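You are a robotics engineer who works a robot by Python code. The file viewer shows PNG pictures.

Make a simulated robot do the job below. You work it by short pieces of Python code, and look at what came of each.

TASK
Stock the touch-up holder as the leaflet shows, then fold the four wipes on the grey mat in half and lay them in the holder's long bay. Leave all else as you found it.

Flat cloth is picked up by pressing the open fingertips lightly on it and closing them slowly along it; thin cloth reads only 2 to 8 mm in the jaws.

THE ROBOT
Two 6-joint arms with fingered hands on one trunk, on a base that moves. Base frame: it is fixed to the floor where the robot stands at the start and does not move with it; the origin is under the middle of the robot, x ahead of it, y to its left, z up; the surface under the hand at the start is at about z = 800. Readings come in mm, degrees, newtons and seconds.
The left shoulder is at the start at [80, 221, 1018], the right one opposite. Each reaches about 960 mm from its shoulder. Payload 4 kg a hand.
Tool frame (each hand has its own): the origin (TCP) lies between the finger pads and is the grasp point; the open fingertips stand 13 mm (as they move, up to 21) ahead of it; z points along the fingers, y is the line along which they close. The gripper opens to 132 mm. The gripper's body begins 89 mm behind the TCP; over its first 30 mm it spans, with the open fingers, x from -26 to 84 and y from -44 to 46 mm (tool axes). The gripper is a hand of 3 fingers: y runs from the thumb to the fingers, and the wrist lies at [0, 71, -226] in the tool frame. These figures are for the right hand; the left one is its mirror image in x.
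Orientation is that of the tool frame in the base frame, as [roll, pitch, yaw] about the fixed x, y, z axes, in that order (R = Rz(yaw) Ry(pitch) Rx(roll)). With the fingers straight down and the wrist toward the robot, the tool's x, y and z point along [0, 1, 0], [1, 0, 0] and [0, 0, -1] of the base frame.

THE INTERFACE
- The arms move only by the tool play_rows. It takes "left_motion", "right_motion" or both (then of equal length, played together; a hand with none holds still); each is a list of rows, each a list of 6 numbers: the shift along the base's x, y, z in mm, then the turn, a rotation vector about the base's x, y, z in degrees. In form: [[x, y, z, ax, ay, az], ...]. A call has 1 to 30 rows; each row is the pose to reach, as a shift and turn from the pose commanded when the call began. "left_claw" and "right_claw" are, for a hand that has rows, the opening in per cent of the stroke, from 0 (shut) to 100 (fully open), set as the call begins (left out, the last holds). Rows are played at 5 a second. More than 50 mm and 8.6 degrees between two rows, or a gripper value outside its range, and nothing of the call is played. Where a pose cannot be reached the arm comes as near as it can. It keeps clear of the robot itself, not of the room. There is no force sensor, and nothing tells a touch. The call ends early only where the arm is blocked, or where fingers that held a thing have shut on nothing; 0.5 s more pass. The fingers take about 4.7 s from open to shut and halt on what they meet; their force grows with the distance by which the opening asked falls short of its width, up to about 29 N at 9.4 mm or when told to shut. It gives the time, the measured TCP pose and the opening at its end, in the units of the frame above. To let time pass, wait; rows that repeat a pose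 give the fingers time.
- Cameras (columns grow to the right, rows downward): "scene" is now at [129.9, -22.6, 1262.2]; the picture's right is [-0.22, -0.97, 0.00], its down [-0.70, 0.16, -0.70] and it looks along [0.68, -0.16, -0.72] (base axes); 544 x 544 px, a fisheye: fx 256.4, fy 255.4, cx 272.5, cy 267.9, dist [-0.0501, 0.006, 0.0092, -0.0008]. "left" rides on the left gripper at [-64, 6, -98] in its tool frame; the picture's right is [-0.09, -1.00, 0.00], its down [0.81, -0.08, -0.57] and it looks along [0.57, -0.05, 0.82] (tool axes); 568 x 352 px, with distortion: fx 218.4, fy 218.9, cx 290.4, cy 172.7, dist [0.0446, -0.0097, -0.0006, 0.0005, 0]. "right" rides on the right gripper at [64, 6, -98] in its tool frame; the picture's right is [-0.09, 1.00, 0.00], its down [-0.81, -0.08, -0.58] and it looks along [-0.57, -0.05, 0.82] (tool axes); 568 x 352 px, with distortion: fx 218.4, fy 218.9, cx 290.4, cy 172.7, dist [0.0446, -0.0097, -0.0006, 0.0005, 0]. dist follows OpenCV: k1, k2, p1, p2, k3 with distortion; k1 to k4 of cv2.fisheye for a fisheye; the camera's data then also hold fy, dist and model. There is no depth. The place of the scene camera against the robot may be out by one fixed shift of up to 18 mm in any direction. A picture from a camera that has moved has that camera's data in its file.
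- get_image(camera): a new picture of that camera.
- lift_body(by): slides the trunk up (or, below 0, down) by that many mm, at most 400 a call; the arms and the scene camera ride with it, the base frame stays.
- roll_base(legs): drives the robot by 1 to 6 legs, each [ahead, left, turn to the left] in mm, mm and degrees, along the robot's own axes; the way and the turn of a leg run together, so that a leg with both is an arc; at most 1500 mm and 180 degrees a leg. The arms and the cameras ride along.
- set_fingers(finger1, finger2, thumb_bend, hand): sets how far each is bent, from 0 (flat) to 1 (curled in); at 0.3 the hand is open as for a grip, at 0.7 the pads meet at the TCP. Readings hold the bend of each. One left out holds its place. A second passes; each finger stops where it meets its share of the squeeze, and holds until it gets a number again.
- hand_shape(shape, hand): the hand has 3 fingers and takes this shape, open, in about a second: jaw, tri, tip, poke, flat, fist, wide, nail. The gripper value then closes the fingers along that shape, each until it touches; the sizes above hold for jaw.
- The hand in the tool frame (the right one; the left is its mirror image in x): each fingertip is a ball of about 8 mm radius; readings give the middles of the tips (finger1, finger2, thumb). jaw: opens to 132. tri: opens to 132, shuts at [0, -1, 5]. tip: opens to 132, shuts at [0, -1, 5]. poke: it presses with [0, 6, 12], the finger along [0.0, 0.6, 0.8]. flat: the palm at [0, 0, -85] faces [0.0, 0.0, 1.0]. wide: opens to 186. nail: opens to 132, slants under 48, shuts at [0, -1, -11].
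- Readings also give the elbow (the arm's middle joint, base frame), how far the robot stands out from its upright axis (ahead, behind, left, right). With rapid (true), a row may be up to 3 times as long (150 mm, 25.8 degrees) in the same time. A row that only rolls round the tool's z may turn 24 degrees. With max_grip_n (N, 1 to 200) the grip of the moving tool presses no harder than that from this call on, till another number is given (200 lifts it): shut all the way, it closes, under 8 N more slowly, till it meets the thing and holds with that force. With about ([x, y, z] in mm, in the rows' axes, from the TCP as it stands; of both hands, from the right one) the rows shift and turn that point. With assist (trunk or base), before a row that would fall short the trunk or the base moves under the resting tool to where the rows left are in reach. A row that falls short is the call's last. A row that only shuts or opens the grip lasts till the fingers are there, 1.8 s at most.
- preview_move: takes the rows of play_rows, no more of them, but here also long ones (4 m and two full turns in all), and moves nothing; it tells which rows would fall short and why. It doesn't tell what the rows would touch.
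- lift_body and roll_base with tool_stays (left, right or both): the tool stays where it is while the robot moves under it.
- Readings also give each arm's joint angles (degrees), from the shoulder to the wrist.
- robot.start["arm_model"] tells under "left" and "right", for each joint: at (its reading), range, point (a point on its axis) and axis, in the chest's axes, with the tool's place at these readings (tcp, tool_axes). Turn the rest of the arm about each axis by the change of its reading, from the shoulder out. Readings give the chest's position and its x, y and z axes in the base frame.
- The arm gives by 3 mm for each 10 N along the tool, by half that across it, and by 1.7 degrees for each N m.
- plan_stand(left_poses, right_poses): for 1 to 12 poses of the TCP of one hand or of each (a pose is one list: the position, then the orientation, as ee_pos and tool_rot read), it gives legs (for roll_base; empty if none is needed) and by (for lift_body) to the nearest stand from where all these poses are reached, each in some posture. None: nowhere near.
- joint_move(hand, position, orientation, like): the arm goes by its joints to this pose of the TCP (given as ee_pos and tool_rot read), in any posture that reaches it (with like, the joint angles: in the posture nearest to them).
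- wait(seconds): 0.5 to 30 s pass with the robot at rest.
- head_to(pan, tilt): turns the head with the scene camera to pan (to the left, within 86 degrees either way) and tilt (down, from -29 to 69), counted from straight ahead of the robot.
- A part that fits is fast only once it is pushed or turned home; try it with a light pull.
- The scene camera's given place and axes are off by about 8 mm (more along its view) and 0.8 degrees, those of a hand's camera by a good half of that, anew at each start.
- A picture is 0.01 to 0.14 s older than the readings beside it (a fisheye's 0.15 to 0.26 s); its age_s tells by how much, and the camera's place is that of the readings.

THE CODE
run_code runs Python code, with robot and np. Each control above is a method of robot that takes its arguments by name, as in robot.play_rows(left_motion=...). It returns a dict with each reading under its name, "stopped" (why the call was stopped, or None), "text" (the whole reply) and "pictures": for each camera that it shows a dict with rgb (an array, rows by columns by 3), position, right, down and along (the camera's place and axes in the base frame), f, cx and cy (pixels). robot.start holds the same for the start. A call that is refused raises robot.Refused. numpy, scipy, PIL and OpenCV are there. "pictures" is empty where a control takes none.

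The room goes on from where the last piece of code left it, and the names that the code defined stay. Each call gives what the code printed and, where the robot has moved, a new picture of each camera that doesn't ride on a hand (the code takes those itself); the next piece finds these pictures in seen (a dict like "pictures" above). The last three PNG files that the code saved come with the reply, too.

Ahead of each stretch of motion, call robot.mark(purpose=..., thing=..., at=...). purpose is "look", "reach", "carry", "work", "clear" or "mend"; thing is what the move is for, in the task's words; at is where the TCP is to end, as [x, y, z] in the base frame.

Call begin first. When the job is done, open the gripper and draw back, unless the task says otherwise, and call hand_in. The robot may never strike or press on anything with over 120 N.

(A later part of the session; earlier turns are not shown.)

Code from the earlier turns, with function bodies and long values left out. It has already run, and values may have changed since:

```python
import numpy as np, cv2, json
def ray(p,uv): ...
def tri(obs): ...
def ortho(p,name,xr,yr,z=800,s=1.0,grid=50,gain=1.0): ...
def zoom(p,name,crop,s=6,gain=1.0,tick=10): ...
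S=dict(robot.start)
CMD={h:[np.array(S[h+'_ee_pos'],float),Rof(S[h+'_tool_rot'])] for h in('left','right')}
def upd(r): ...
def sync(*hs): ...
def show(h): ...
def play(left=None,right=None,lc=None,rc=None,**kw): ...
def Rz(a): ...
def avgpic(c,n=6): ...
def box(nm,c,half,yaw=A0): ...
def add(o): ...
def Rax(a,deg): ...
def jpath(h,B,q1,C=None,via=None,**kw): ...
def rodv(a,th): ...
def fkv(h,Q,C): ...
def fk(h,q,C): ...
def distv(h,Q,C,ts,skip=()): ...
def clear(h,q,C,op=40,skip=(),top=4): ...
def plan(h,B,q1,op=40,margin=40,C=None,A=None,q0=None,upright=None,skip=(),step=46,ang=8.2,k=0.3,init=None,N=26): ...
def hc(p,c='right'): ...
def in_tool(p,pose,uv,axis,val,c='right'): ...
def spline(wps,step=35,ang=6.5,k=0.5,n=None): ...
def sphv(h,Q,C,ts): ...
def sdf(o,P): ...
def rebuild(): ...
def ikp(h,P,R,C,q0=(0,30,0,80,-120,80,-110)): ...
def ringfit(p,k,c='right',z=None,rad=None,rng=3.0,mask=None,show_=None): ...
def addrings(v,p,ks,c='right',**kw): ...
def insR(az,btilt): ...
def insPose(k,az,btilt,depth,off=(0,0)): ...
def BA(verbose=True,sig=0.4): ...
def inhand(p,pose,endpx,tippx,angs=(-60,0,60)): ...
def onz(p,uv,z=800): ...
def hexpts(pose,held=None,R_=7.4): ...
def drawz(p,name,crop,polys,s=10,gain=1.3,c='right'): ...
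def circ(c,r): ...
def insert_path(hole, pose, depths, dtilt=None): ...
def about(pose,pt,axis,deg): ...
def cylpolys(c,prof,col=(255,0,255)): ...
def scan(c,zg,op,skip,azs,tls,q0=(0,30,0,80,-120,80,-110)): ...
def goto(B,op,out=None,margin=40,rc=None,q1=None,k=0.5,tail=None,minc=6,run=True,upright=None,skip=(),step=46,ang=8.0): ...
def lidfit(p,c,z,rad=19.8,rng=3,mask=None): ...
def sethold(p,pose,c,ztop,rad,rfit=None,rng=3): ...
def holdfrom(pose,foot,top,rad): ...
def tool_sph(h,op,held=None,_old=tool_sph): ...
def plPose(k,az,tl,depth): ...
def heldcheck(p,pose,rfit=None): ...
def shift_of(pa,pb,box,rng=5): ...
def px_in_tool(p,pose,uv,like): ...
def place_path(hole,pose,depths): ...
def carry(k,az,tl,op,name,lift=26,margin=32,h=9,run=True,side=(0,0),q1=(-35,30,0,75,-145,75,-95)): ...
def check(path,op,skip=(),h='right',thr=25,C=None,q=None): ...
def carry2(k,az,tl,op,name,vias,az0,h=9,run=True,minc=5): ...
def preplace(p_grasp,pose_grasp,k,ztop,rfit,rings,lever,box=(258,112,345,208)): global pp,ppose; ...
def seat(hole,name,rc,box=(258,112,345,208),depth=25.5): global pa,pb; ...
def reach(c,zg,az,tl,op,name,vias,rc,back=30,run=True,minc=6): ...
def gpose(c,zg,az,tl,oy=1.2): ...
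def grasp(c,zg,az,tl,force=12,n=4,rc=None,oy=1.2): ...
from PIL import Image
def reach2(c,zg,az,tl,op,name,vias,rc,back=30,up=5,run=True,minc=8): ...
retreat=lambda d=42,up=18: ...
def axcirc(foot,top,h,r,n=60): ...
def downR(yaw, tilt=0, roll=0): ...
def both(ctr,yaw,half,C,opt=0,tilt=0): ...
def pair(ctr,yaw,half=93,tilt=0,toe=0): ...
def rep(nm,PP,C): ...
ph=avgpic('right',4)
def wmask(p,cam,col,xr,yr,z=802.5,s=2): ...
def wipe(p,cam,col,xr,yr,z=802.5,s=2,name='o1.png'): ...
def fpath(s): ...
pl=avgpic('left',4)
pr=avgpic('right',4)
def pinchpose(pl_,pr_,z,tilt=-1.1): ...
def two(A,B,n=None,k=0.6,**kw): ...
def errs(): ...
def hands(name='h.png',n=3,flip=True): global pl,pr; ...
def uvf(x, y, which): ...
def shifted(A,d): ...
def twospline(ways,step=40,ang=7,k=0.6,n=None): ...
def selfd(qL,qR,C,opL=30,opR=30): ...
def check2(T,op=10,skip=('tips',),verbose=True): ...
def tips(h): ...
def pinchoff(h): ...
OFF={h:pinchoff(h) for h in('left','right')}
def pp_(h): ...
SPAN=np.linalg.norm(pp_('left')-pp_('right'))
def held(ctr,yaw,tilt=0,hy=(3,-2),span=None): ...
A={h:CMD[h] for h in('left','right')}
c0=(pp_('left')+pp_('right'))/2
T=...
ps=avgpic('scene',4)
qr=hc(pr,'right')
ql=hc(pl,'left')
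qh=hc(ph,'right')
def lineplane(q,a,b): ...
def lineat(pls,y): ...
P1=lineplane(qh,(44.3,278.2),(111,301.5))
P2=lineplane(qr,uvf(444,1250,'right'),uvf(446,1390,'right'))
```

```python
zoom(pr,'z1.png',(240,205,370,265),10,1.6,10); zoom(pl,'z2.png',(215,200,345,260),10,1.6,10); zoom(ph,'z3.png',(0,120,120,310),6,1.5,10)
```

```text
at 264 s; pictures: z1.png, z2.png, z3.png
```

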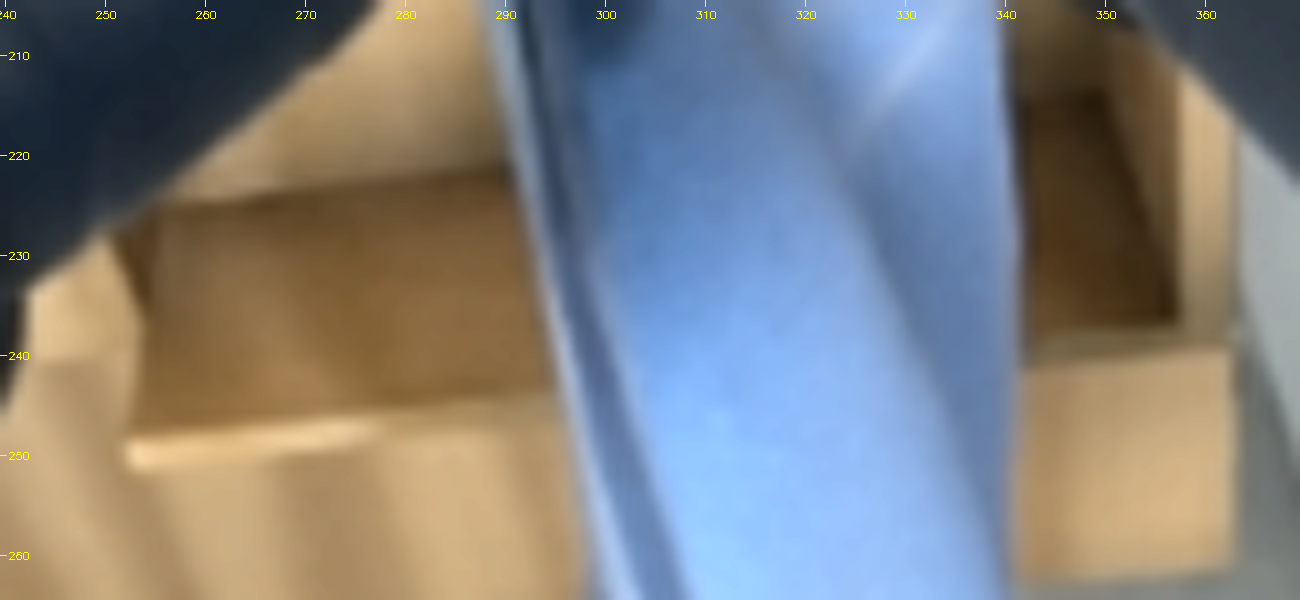

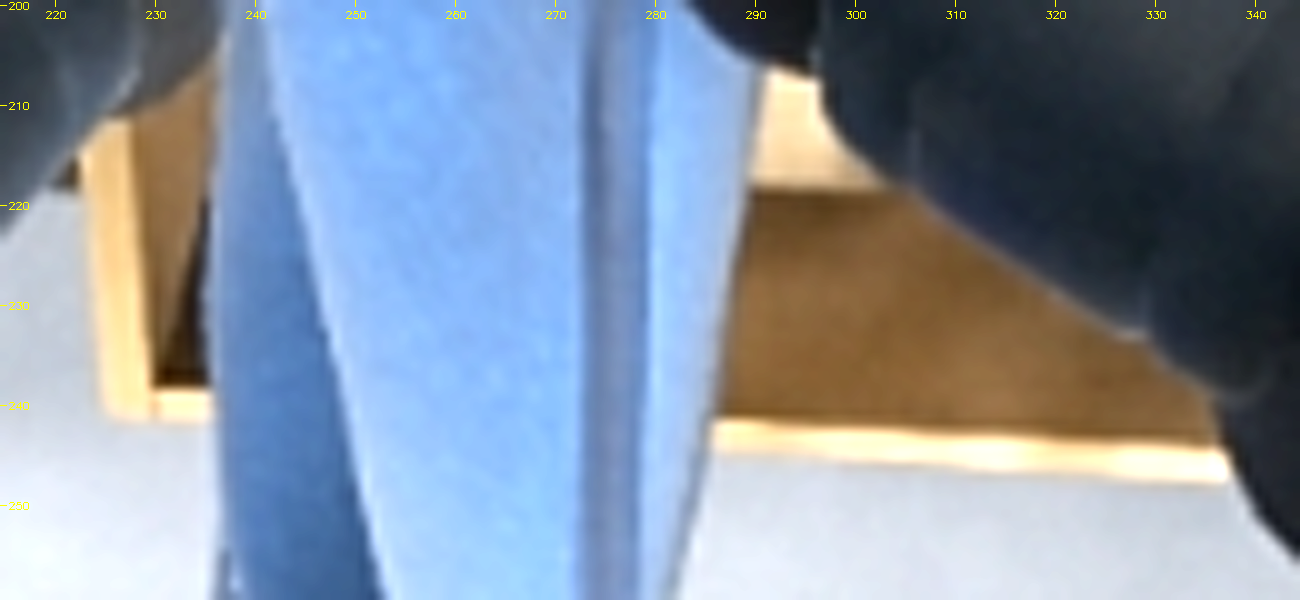

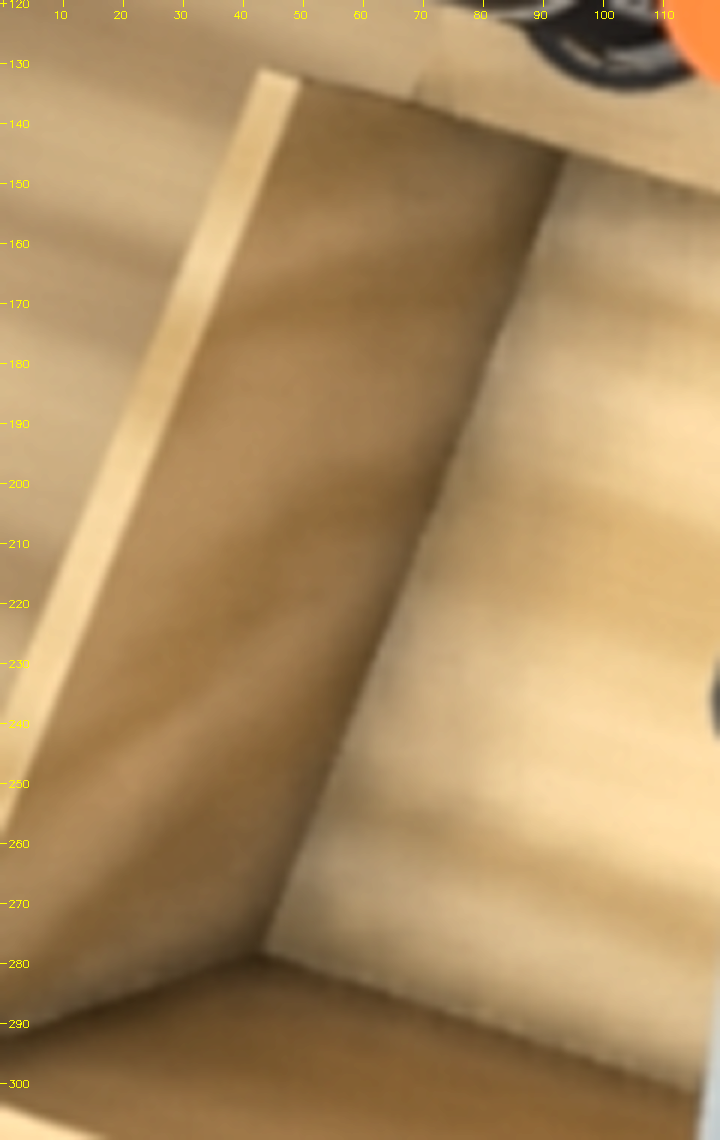

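```python
print('floor NL corner',tri([(qh,(43.3,277.8)),(qr,(349.7,213.2))]))
print('left wall far end, top inner',tri([(qh,(49.3,132.5)),(qr,(252,248.3)),(ql,uvf(293,672,'left'))]))
print('top inner NL',onz(qr,(357,236.6),859),'top inner NR',onz(ql,(229.5,238),859),'outer',onz(ql,(224.5,241),859))
for z in (800,805,810): print(z,onz(qr,(349.7,213.2),z),onz(qr,(256,224.6),z),onz(ql,(296,218),z),onz(qh,(43.3,277.8),z))
print(onz(ql,(296,241.5),859),onz(qr,(256,248),859))
```

```text
floor NL corner (array([375.3, 621.8, 809.4]), [[0.1, -0.0], [0.0, 0.0]])
left wall far end, top inner (array([555.4, 634. , 860.2]), [[0.7, -0.1], [0.0, 0.4], [-0.6, 0.1]])
top inner NL [[374.3 625.6 859. ]] top inner NR [[388.2 309.1 859. ]] outer [[379.9 300.2 859. ]]
800 [[373.  631.7 800. ]] [[557.6 640.4 800. ]] [[501.6 309.  800. ]] [[368.4 630.7 800. ]]
805 [[374.3 626.4 805. ]] [[555.8 635.  805. ]] [[500.6 314.3 805. ]] [[372.1 626.  805. ]]
810 [[375.5 621.1 810. ]] [[553.9 629.5 810. ]] [[499.7 319.5 810. ]] [[375.8 621.3 810. ]]
[[499.1 315.2 859. ]] [[548.5 634.6 859. ]]
at 264 s; pictures: none, as the robot has not moved
```

```python
HY=2.8
add(box('hfront',(377.8,467,827),(3.8,166,32.5),HY)); add(box('hright',(476,309.5,827),(96,4,32.5),HY)); add(box('hleft',(461,633.5,827),(96,4,32.5),HY)); add(box('hblock',(634,479.5,815),(70,164,20.7),HY)); add(box('hfloor',(473,472,800),(95,160,8),HY))
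def bay(x,z,tilt,dy=0): return held((x,470.5+dy+(x-450)*np.tan(np.radians(HY)),z),HY,tilt,(3,-1),SPAN+1)
A={h:CMD[h] for h in('left','right')}
W=[A,bay(378,972,0,-1),bay(346,922,0,-1),bay(398,891,8,-1),bay(450,870,14,-1),bay(482,840,15,-1),bay(508,828,15,-1)]
T=twospline(W,step=27,k=0.45)
print(np.round([p+R@OFF['right'] for p,R in T['right']]))
robot.mark(purpose='carry',thing='blue wipe',at=list(map(float,T['right'][-1][0])))
ok=check2(T,op=8,skip=('tips','side'))
```

```text
[[430. 379. 994.]
 [414. 379. 989.]
 [397. 379. 981.]
 [379. 378. 969.]
 [362. 377. 953.]
 [350. 377. 930.]
 [361. 377. 908.]
 [386. 378. 896.]
 [411. 380. 888.]
 [435. 381. 881.]
 [456. 382. 869.]
 [471. 382. 853.]
 [486. 383. 840.]
 [500. 384. 833.]
 [512. 384. 828.]]
left 15 rows; near: [(7, 24, 'hfront', 'f1'), (12, 20, 'hfloor', 'f2'), (13, 12, 'hfloor', 'f2'), (14, 8, 'hfloor', 'f2')] qmin [ -19.  -22.  103.  -20.  -88. -167.] qmax [ -12.   -4.  136.  -11.  -42. -156.] ikerr 0.0
right 15 rows; near: [(7, 23, 'hfront', 'f2'), (8, 23, 'hfront', 'f1'), (12, 18, 'hfloor', 'f1'), (13, 10, 'hfloor', 'f1'), (14, 6, 'hfloor', 'f1')] qmin [ -42.  -12.   94.  -37.  -92. -152.] qmax [ -33.    3.  127.  -22.  -50. -134.] ikerr 0.0
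self (41, 'wrist', 'wrist')
preview ok
at 264 s; pictures: scene
```

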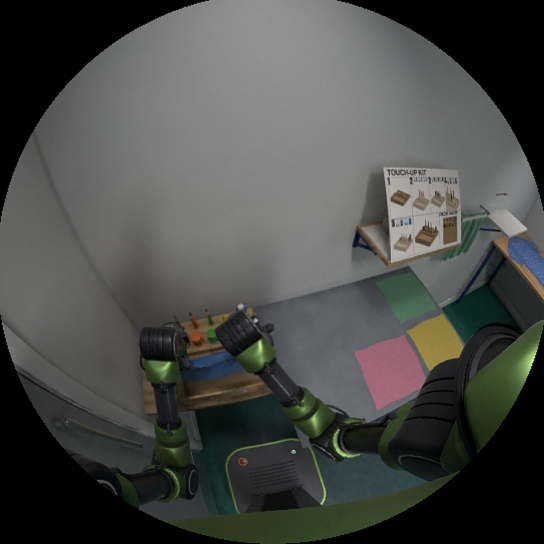

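```python
W=[A,bay(372,994,0,-1),bay(336,968,0,-1),bay(342,918,2,-1),bay(398,891,9,-1),bay(450,870,14,-1),bay(482,840,15,-1),bay(508,828,15,-1)]
T=twospline(W,step=25,k=0.45)
print(np.round([p+R@OFF['right'] for p,R in T['right']]))
if check2(T,op=8,skip=('tips','side','hfloor')): r=play(left=T['left'],right=T['right'])
show('left'); show('right'); hands(n=2); ps=avgpic('scene',4); ortho(hc(ps,'scene'),'o2.png',(330,720),(270,680),z=812,s=2.5,grid=50,gain=1.6)
```

```text
[[431. 379. 998.]
 [418. 379. 999.]
 [402. 379. 999.]
 [385. 378. 996.]
 [366. 377. 990.]
 [349. 377. 979.]
 [338. 376. 961.]
 [338. 376. 938.]
 [347. 376. 917.]
 [366. 377. 902.]
 [388. 378. 895.]
 [411. 379. 889.]
 [432. 381. 882.]
 [450. 381. 873.]
 [465. 382. 860.]
 [477. 383. 848.]
 [489. 383. 838.]
 [502. 384. 832.]
 [512. 384. 828.]]
left 19 rows; near: [(10, 23, 'hfront', 'f1'), (18, 16, 'hblock', 'thumb')] qmin [ -20.  -24.  103.  -20.  -89. -167.] qmax [ -12.   -4.  141.  -10.  -42. -156.] ikerr 0.0
right 19 rows; near: [(10, 21, 'hfront', 'f1'), (11, 23, 'hfront', 'f1'), (18, 22, 'hblock', 'thumb')] qmin [ -44.  -13.   94.  -37.  -94. -152.] qmax [ -33.    4.  132.  -22.  -50. -133.] ikerr 0.0
self (41, 'wrist', 'wrist')
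preview ok
left t 268.1 pos [518.8 559.6 832.7] rot [-165.2, -0.1, -87.0] open 6.5 | err [-0.4 -1.4  0.5] [-0.1  0.2 -0. ] q [-11.8, -8.4, 0.0, 103.0, -18.4, -42.2, -157.3] chest [-7.1, 401.5, 1420.3]
right t 268.1 pos [519.6 383.  830.1] rot [-165.3, 0.3, -91.1] open 6.1 | err [ 0.1 -1.3  0.2] [ 0.3  0.3 -0.1] q [-32.6, 0.0, 0.0, 93.9, -35.8, -50.0, -134.1] chest [-7.1, 401.5, 1420.3]
at 268 s; pictures: scene, h.png, o2.png
```

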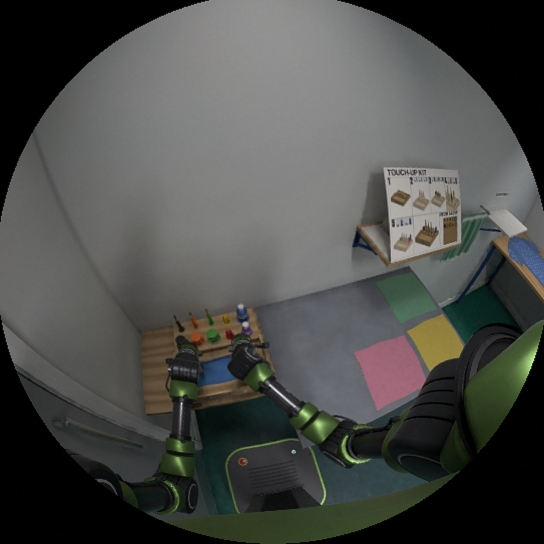

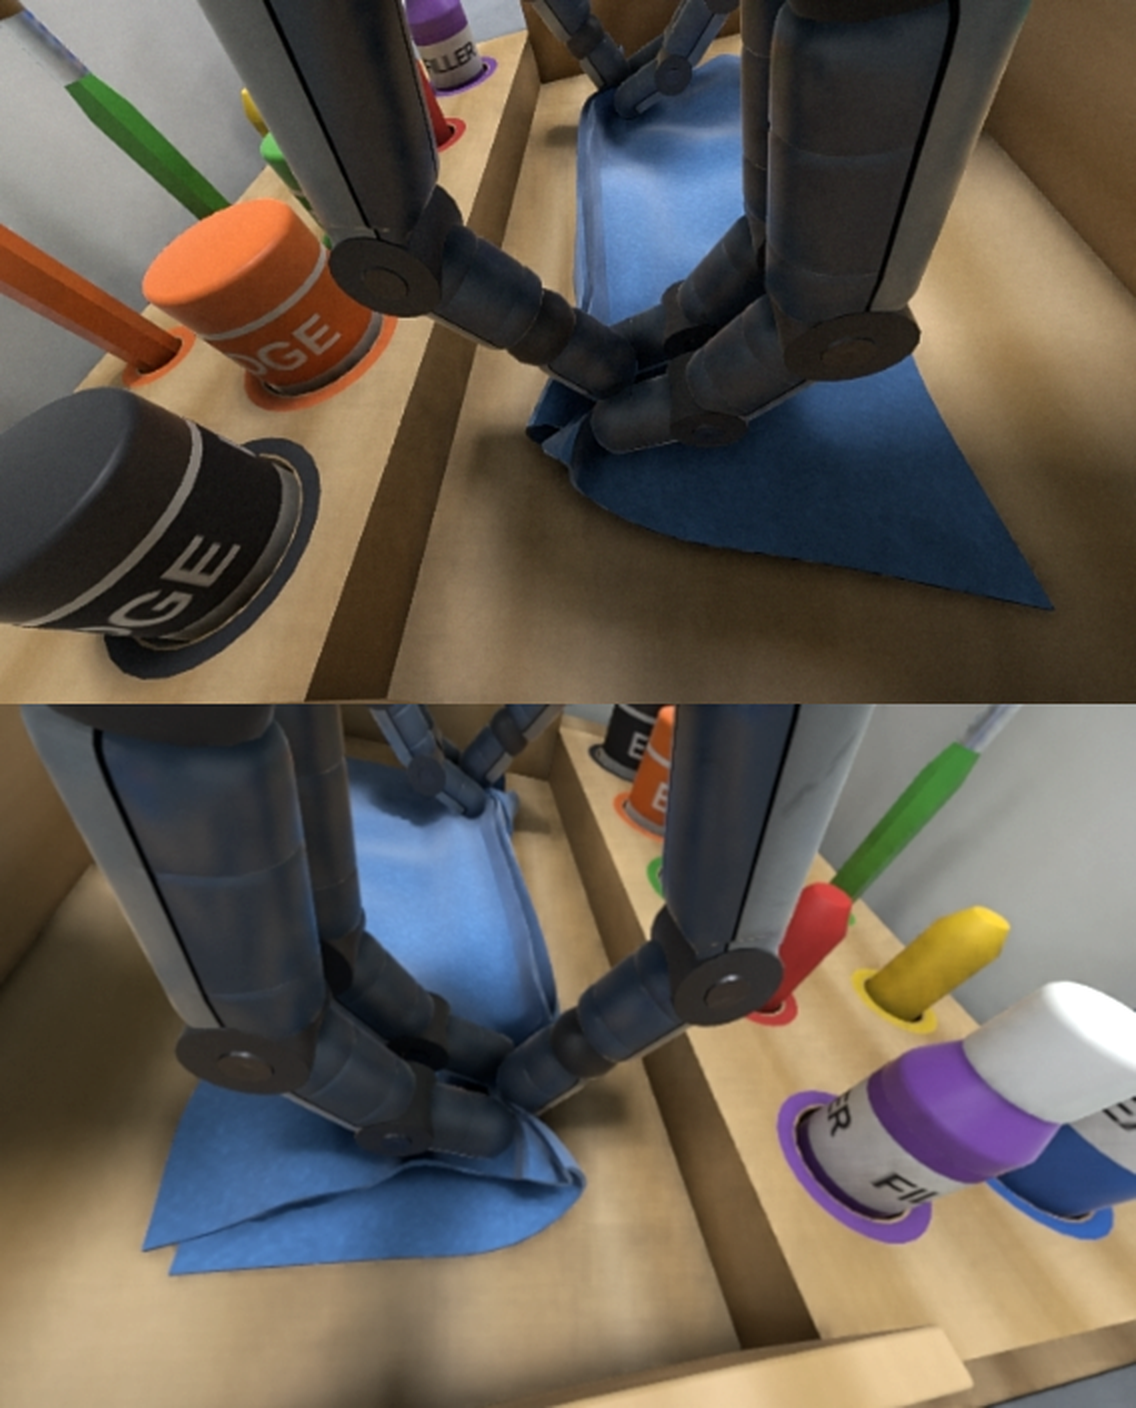

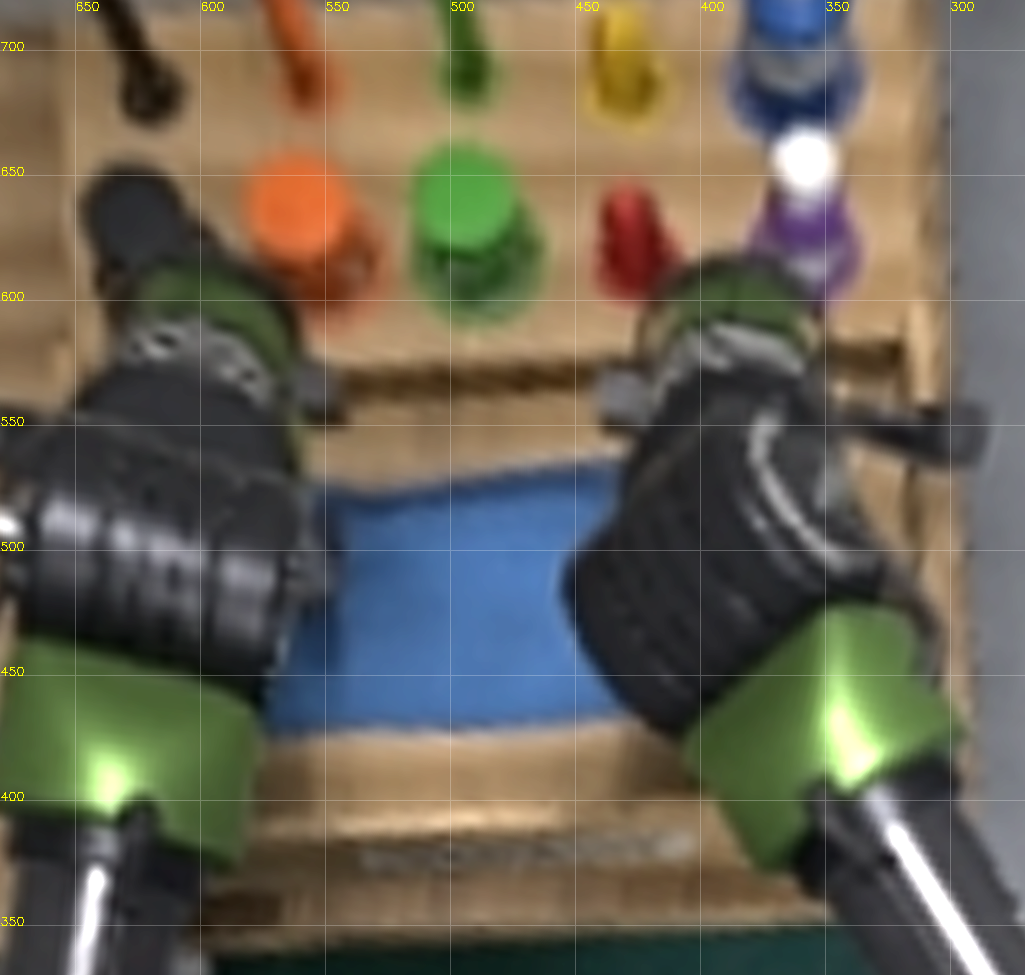

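```python
A={h:CMD[h] for h in('left','right')}
robot.mark(purpose='clear',thing='blue wipe',at=list(map(float,A['right'][0]+[-5,0,70])))
r=play(left=[A['left']],right=[A['right']],lc=19,rc=19); show('left'); show('right')
hands('h0.png',n=1)
B={h:(A[h][0]+[-4,0,66],Rax(np.array([0,1,0.]),8)@A[h][1]) for h in A}
T=twospline([A,shifted(A,(5,0,24)),B],step=22,k=0.7)
if check2(T,op=26,skip=('tips','side','hfloor')): r=play(left=T['left'],right=T['right'])
hands(n=2); ps=avgpic('scene',4); ortho(hc(ps,'scene'),'o2.png',(330,720),(270,680),z=812,s=2.5,grid=50,gain=1.6)
```

```text
left t 269.6 pos [518.8 559.8 832.7] rot [-165.2, -0.1, -87.0] open 24.8 | err [-0.4 -1.2  0.5] [-0.1  0.2 -0. ] q [-11.8, -8.4, 0.0, 103.0, -18.4, -42.1, -157.3] chest [-7.0, 401.6, 1420.3]
right t 269.6 pos [519.6 382.9 830. ] rot [-165.2, 0.2, -91.1] open 23.8 | err [ 0.1 -1.4  0.1] [ 0.2  0.2 -0.1] q [-32.6, 0.0, 0.0, 93.9, -35.9, -50.0, -134.1] chest [-7.0, 401.6, 1420.3]
left 5 rows; near: [(0, 9, 'hblock', 'thumb'), (1, 17, 'hblock', 'thumb')] qmin [ -12.   -8.  104.  -18.  -62. -165.] qmax [ -11.   -4.  112.  -12.  -43. -158.] ikerr 0.1
right 5 rows; near: [(0, 17, 'hblock', 'thumb'), (1, 21, 'hblock', 'thumb')] qmin [ -33.    0.   95.  -36.  -66. -147.] qmax [ -31.    4.  102.  -25.  -51. -135.] ikerr 0.0
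self (40, 'wrist', 'wrist')
preview ok
at 271 s; pictures: scene, h0.png, h.png, o2.png
```

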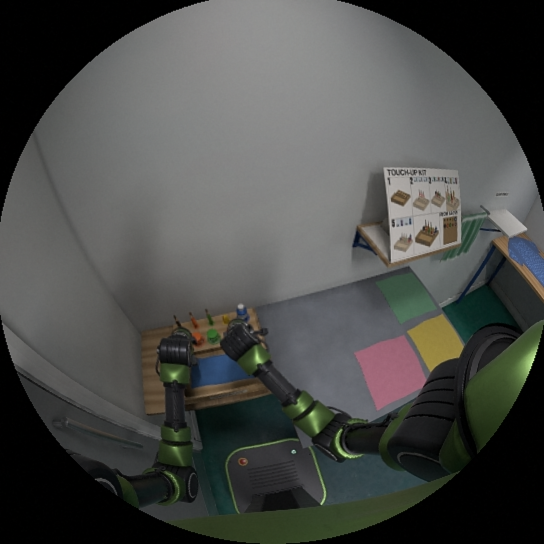

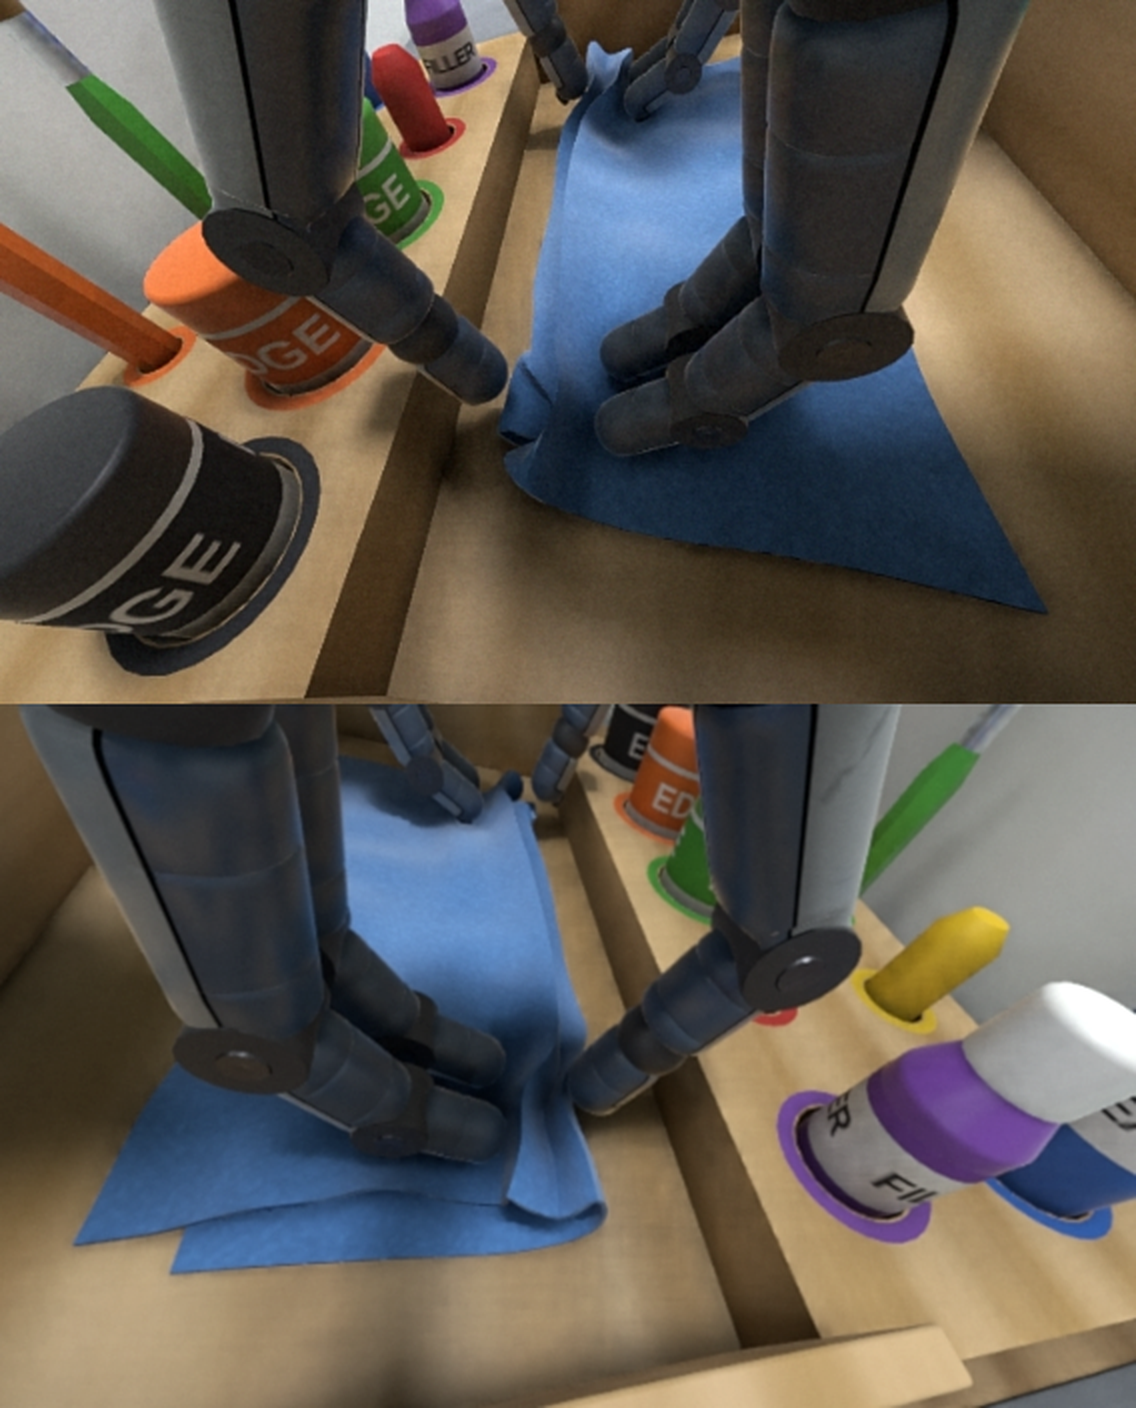

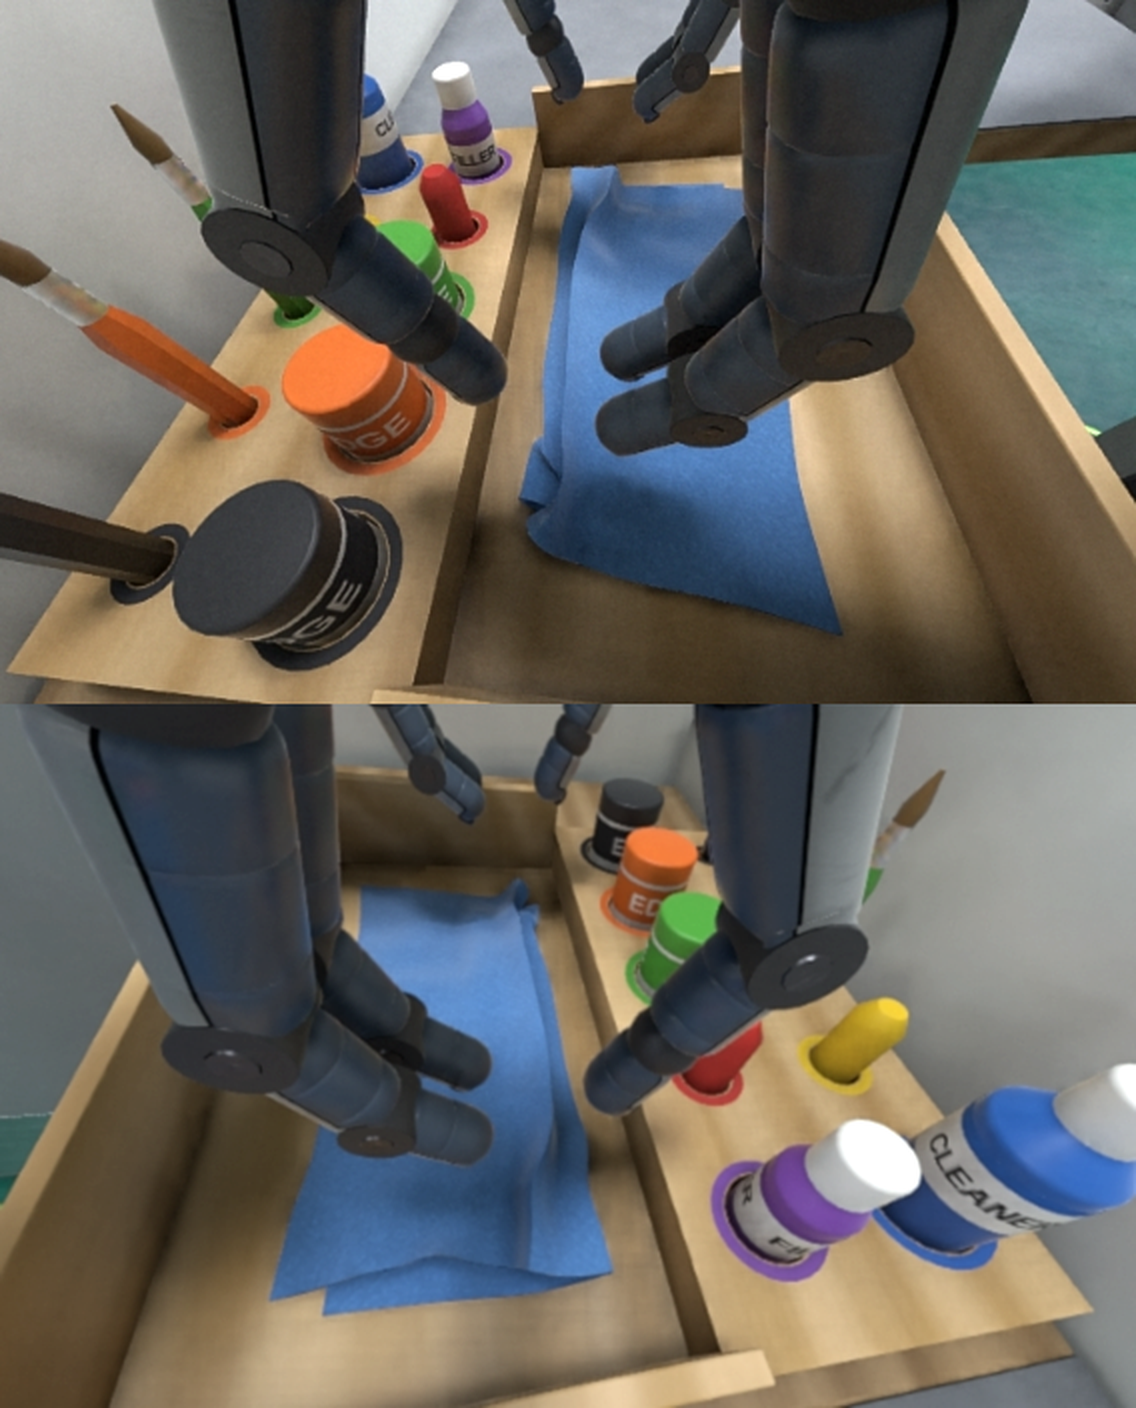

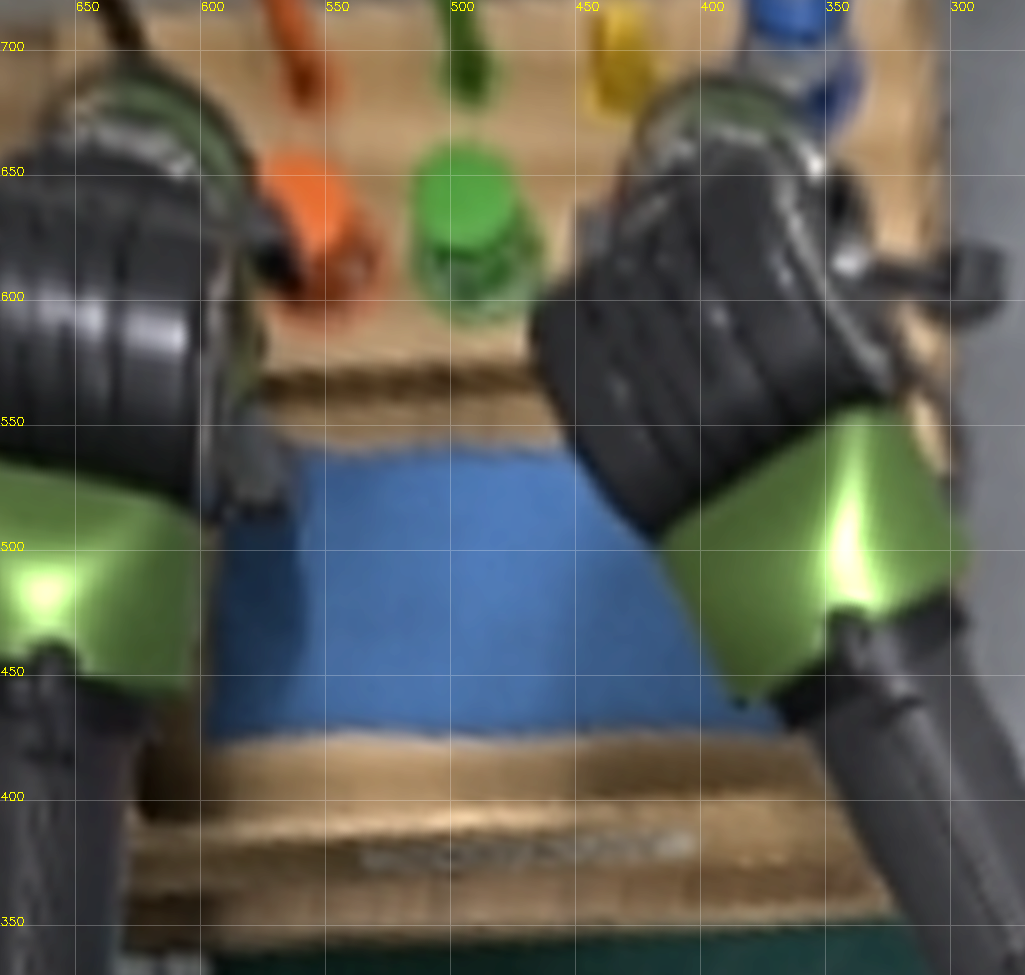

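```python
hands(n=5); ql=hc(pl,'left'); qr=hc(pr,'right')
a=ortho(ql,None,(380,580),(470,640),z=810,s=4,grid=0,gain=1.7); b=ortho(qr,None,(380,580),(300,470),z=810,s=4,grid=0,gain=1.3)
im=np.concatenate([a,b],1).copy()
for x in range(400,580,50): cv2.line(im,(0,(580-x)*4),(12,(580-x)*4),(255,255,0),1); cv2.putText(im,str(x),(14,(580-x)*4+4),0,.5,(255,255,0),1)
for y in range(350,640,50): cv2.line(im,((640-y)*4,0),((640-y)*4,12),(255,255,0),1); cv2.putText(im,str(y),((640-y)*4-14,28),0,.5,(255,255,0),1)
Image.fromarray(im).save('o1.png')
zoom(pl,'z1.png',(130,20,330,150),6,2.6,10)
```

```text
at 271 s; pictures: h.png, o1.png, z1.png
```

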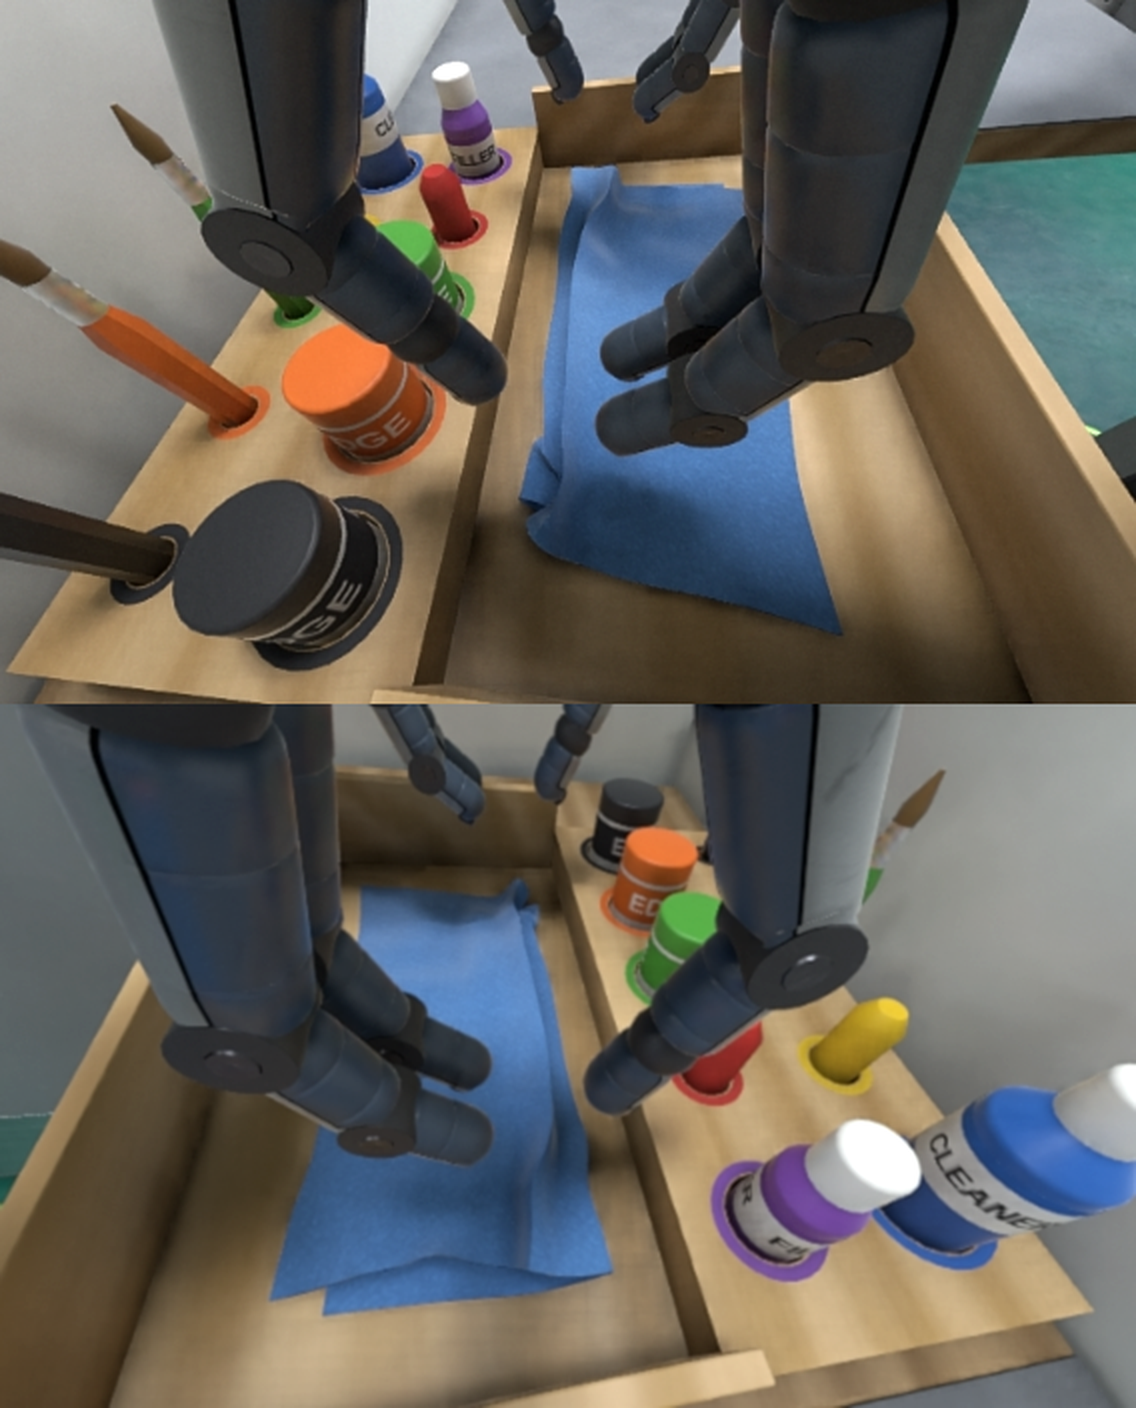

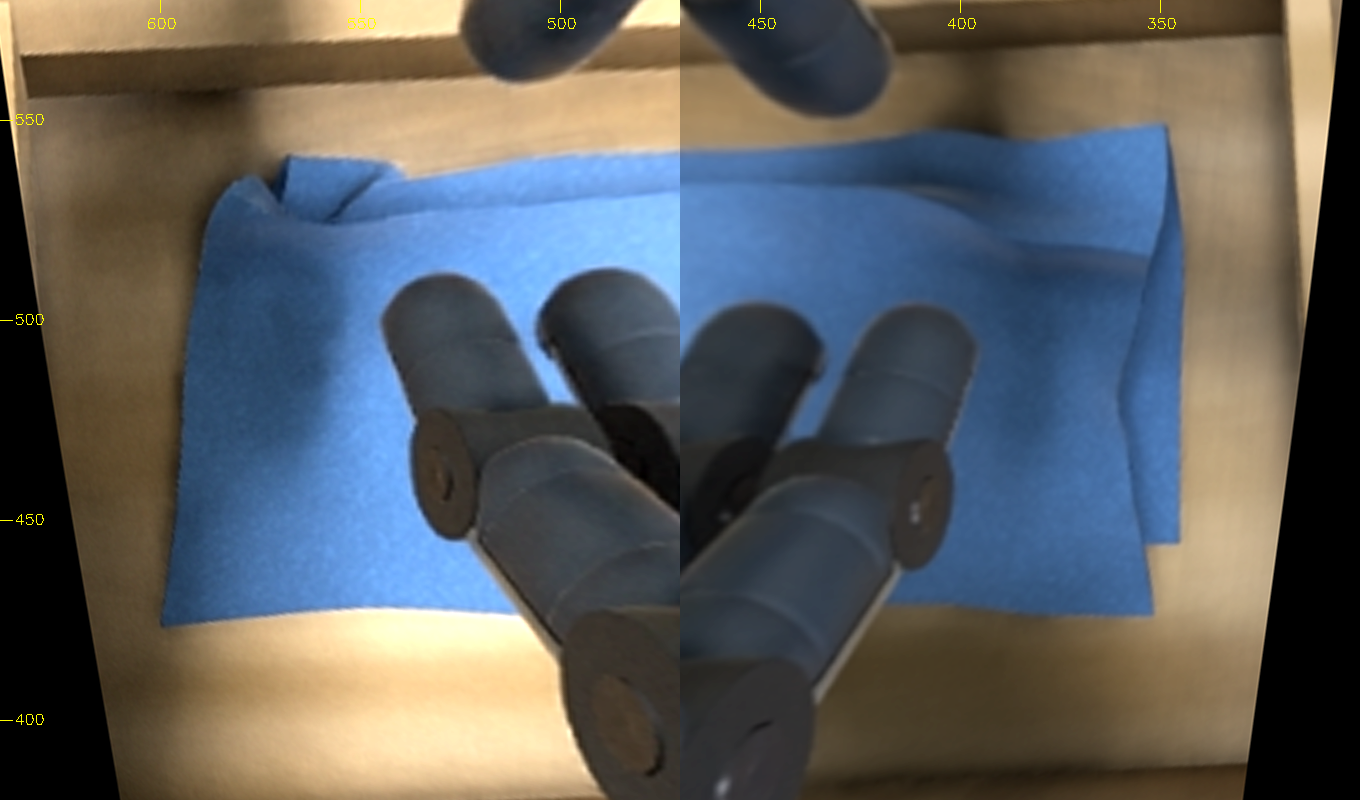

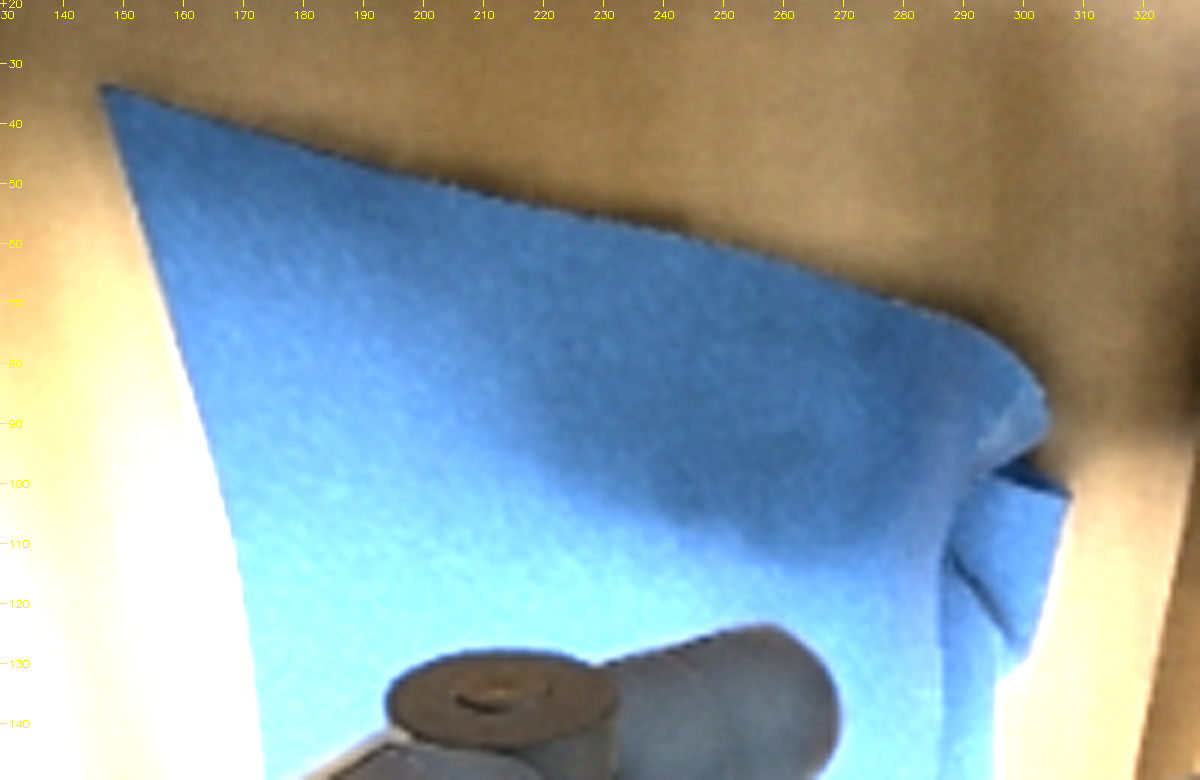

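```python
pl=avgpic('left',12); pr=avgpic('right',12); ql=hc(pl,'left'); qr=hc(pr,'right')
def enh(q,xr,yr,z=810,s=4):
    a=ortho(q,None,xr,yr,z=z,s=s,grid=0).astype(float); g=np.log(a.sum(2)+10); m=(a[...,2]>a[...,0]*1.4)&(a[...,2]>60)
    def bl(x,sg): return cv2.GaussianBlur(x*m,(0,0),sg)/np.maximum(cv2.GaussianBlur(m.astype(float),(0,0),sg),1e-3)
    d=bl(g,5)-bl(g,30); return np.clip(128+d*2500,0,255).astype(np.uint8)*m
Image.fromarray(np.concatenate([enh(ql,(400,560),(330,620)),enh(qr,(400,560),(330,620))],0)).save('o1.png')
```

```text
at 271 s; pictures: o1.png
```

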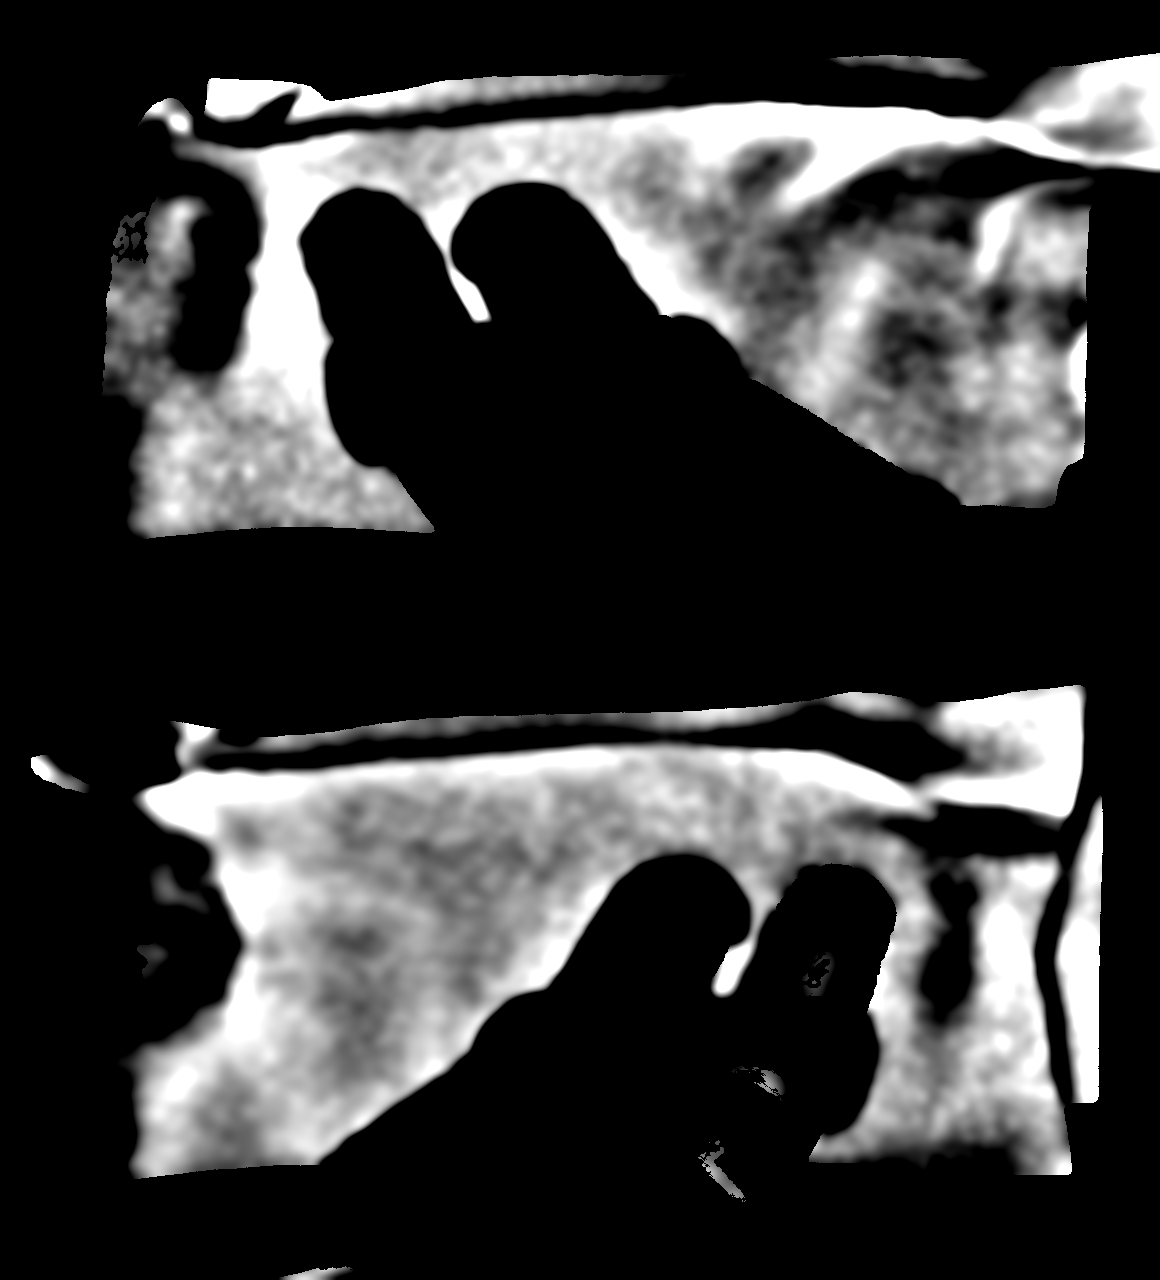

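```python
qs=hc(ps,'scene'); Wp=wipe(ps,'scene','pink',(150,460),(-290,10),name=None)
robot.mark(purpose='reach',thing='pink wipe',at=[302.,-229.,813.])
y0=S['robot x, y, heading'][1]
r=upd(robot.roll_base(legs=[[0,float(-136-y0),0]])); sync(); show('left'); show('right'); print(S['robot x, y, heading'])
hands(n=3); ps=avgpic('scene',6); ortho(hc(ps,'scene'),'o2.png',(100,800),(-700,400),z=802.3,s=1.2,grid=50,gain=1.4)
```

```text
pink corners {'FL': [424.0, -19.0], 'FR': [419.5, -258.5], 'NL': [180.0, -13.5], 'NR': [190.0, -258.0]} centroid [ 304.9 -138.5] sqrt area 247.2
   y -29: x 178.0..425.5 mid 301.8 len 247.5
   y -46: x 181.5..426.5 mid 304.0 len 245.0
   y -89: x 183.5..429.0 mid 306.2 len 245.5
   y -139: x 181.5..433.0 mid 307.2 len 251.5
   y -189: x 182.5..428.5 mid 305.5 len 246.0
   y -232: x 177.0..425.0 mid 301.0 len 248.0
   y -249: x 187.0..424.5 mid 305.8 len 237.5
   at x 305: y -267.0..-15.5
left t 274.4 pos [511.7  19.6 899. ] rot [-172.8, 0.7, -87.5] open 24.8 | err [0. 0. 0.] [0. 0. 0.] q [-11.2, -3.8, 0.0, 111.9, -12.3, -62.4, -164.7] chest [-11.4, -135.6, 1420.3]
right t 274.4 pos [ 510.1 -156.7  895.9] rot [-173.1, 0.0, -91.6] open 24.1 | err [0. 0. 0.] [0. 0. 0.] q [-31.0, 4.1, 0.0, 102.9, -25.0, -66.8, -146.7] chest [-11.4, -135.6, 1420.3]
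[-16.2, -133.0, -1.1]
at 274 s; pictures: scene, h.png, o2.png
```

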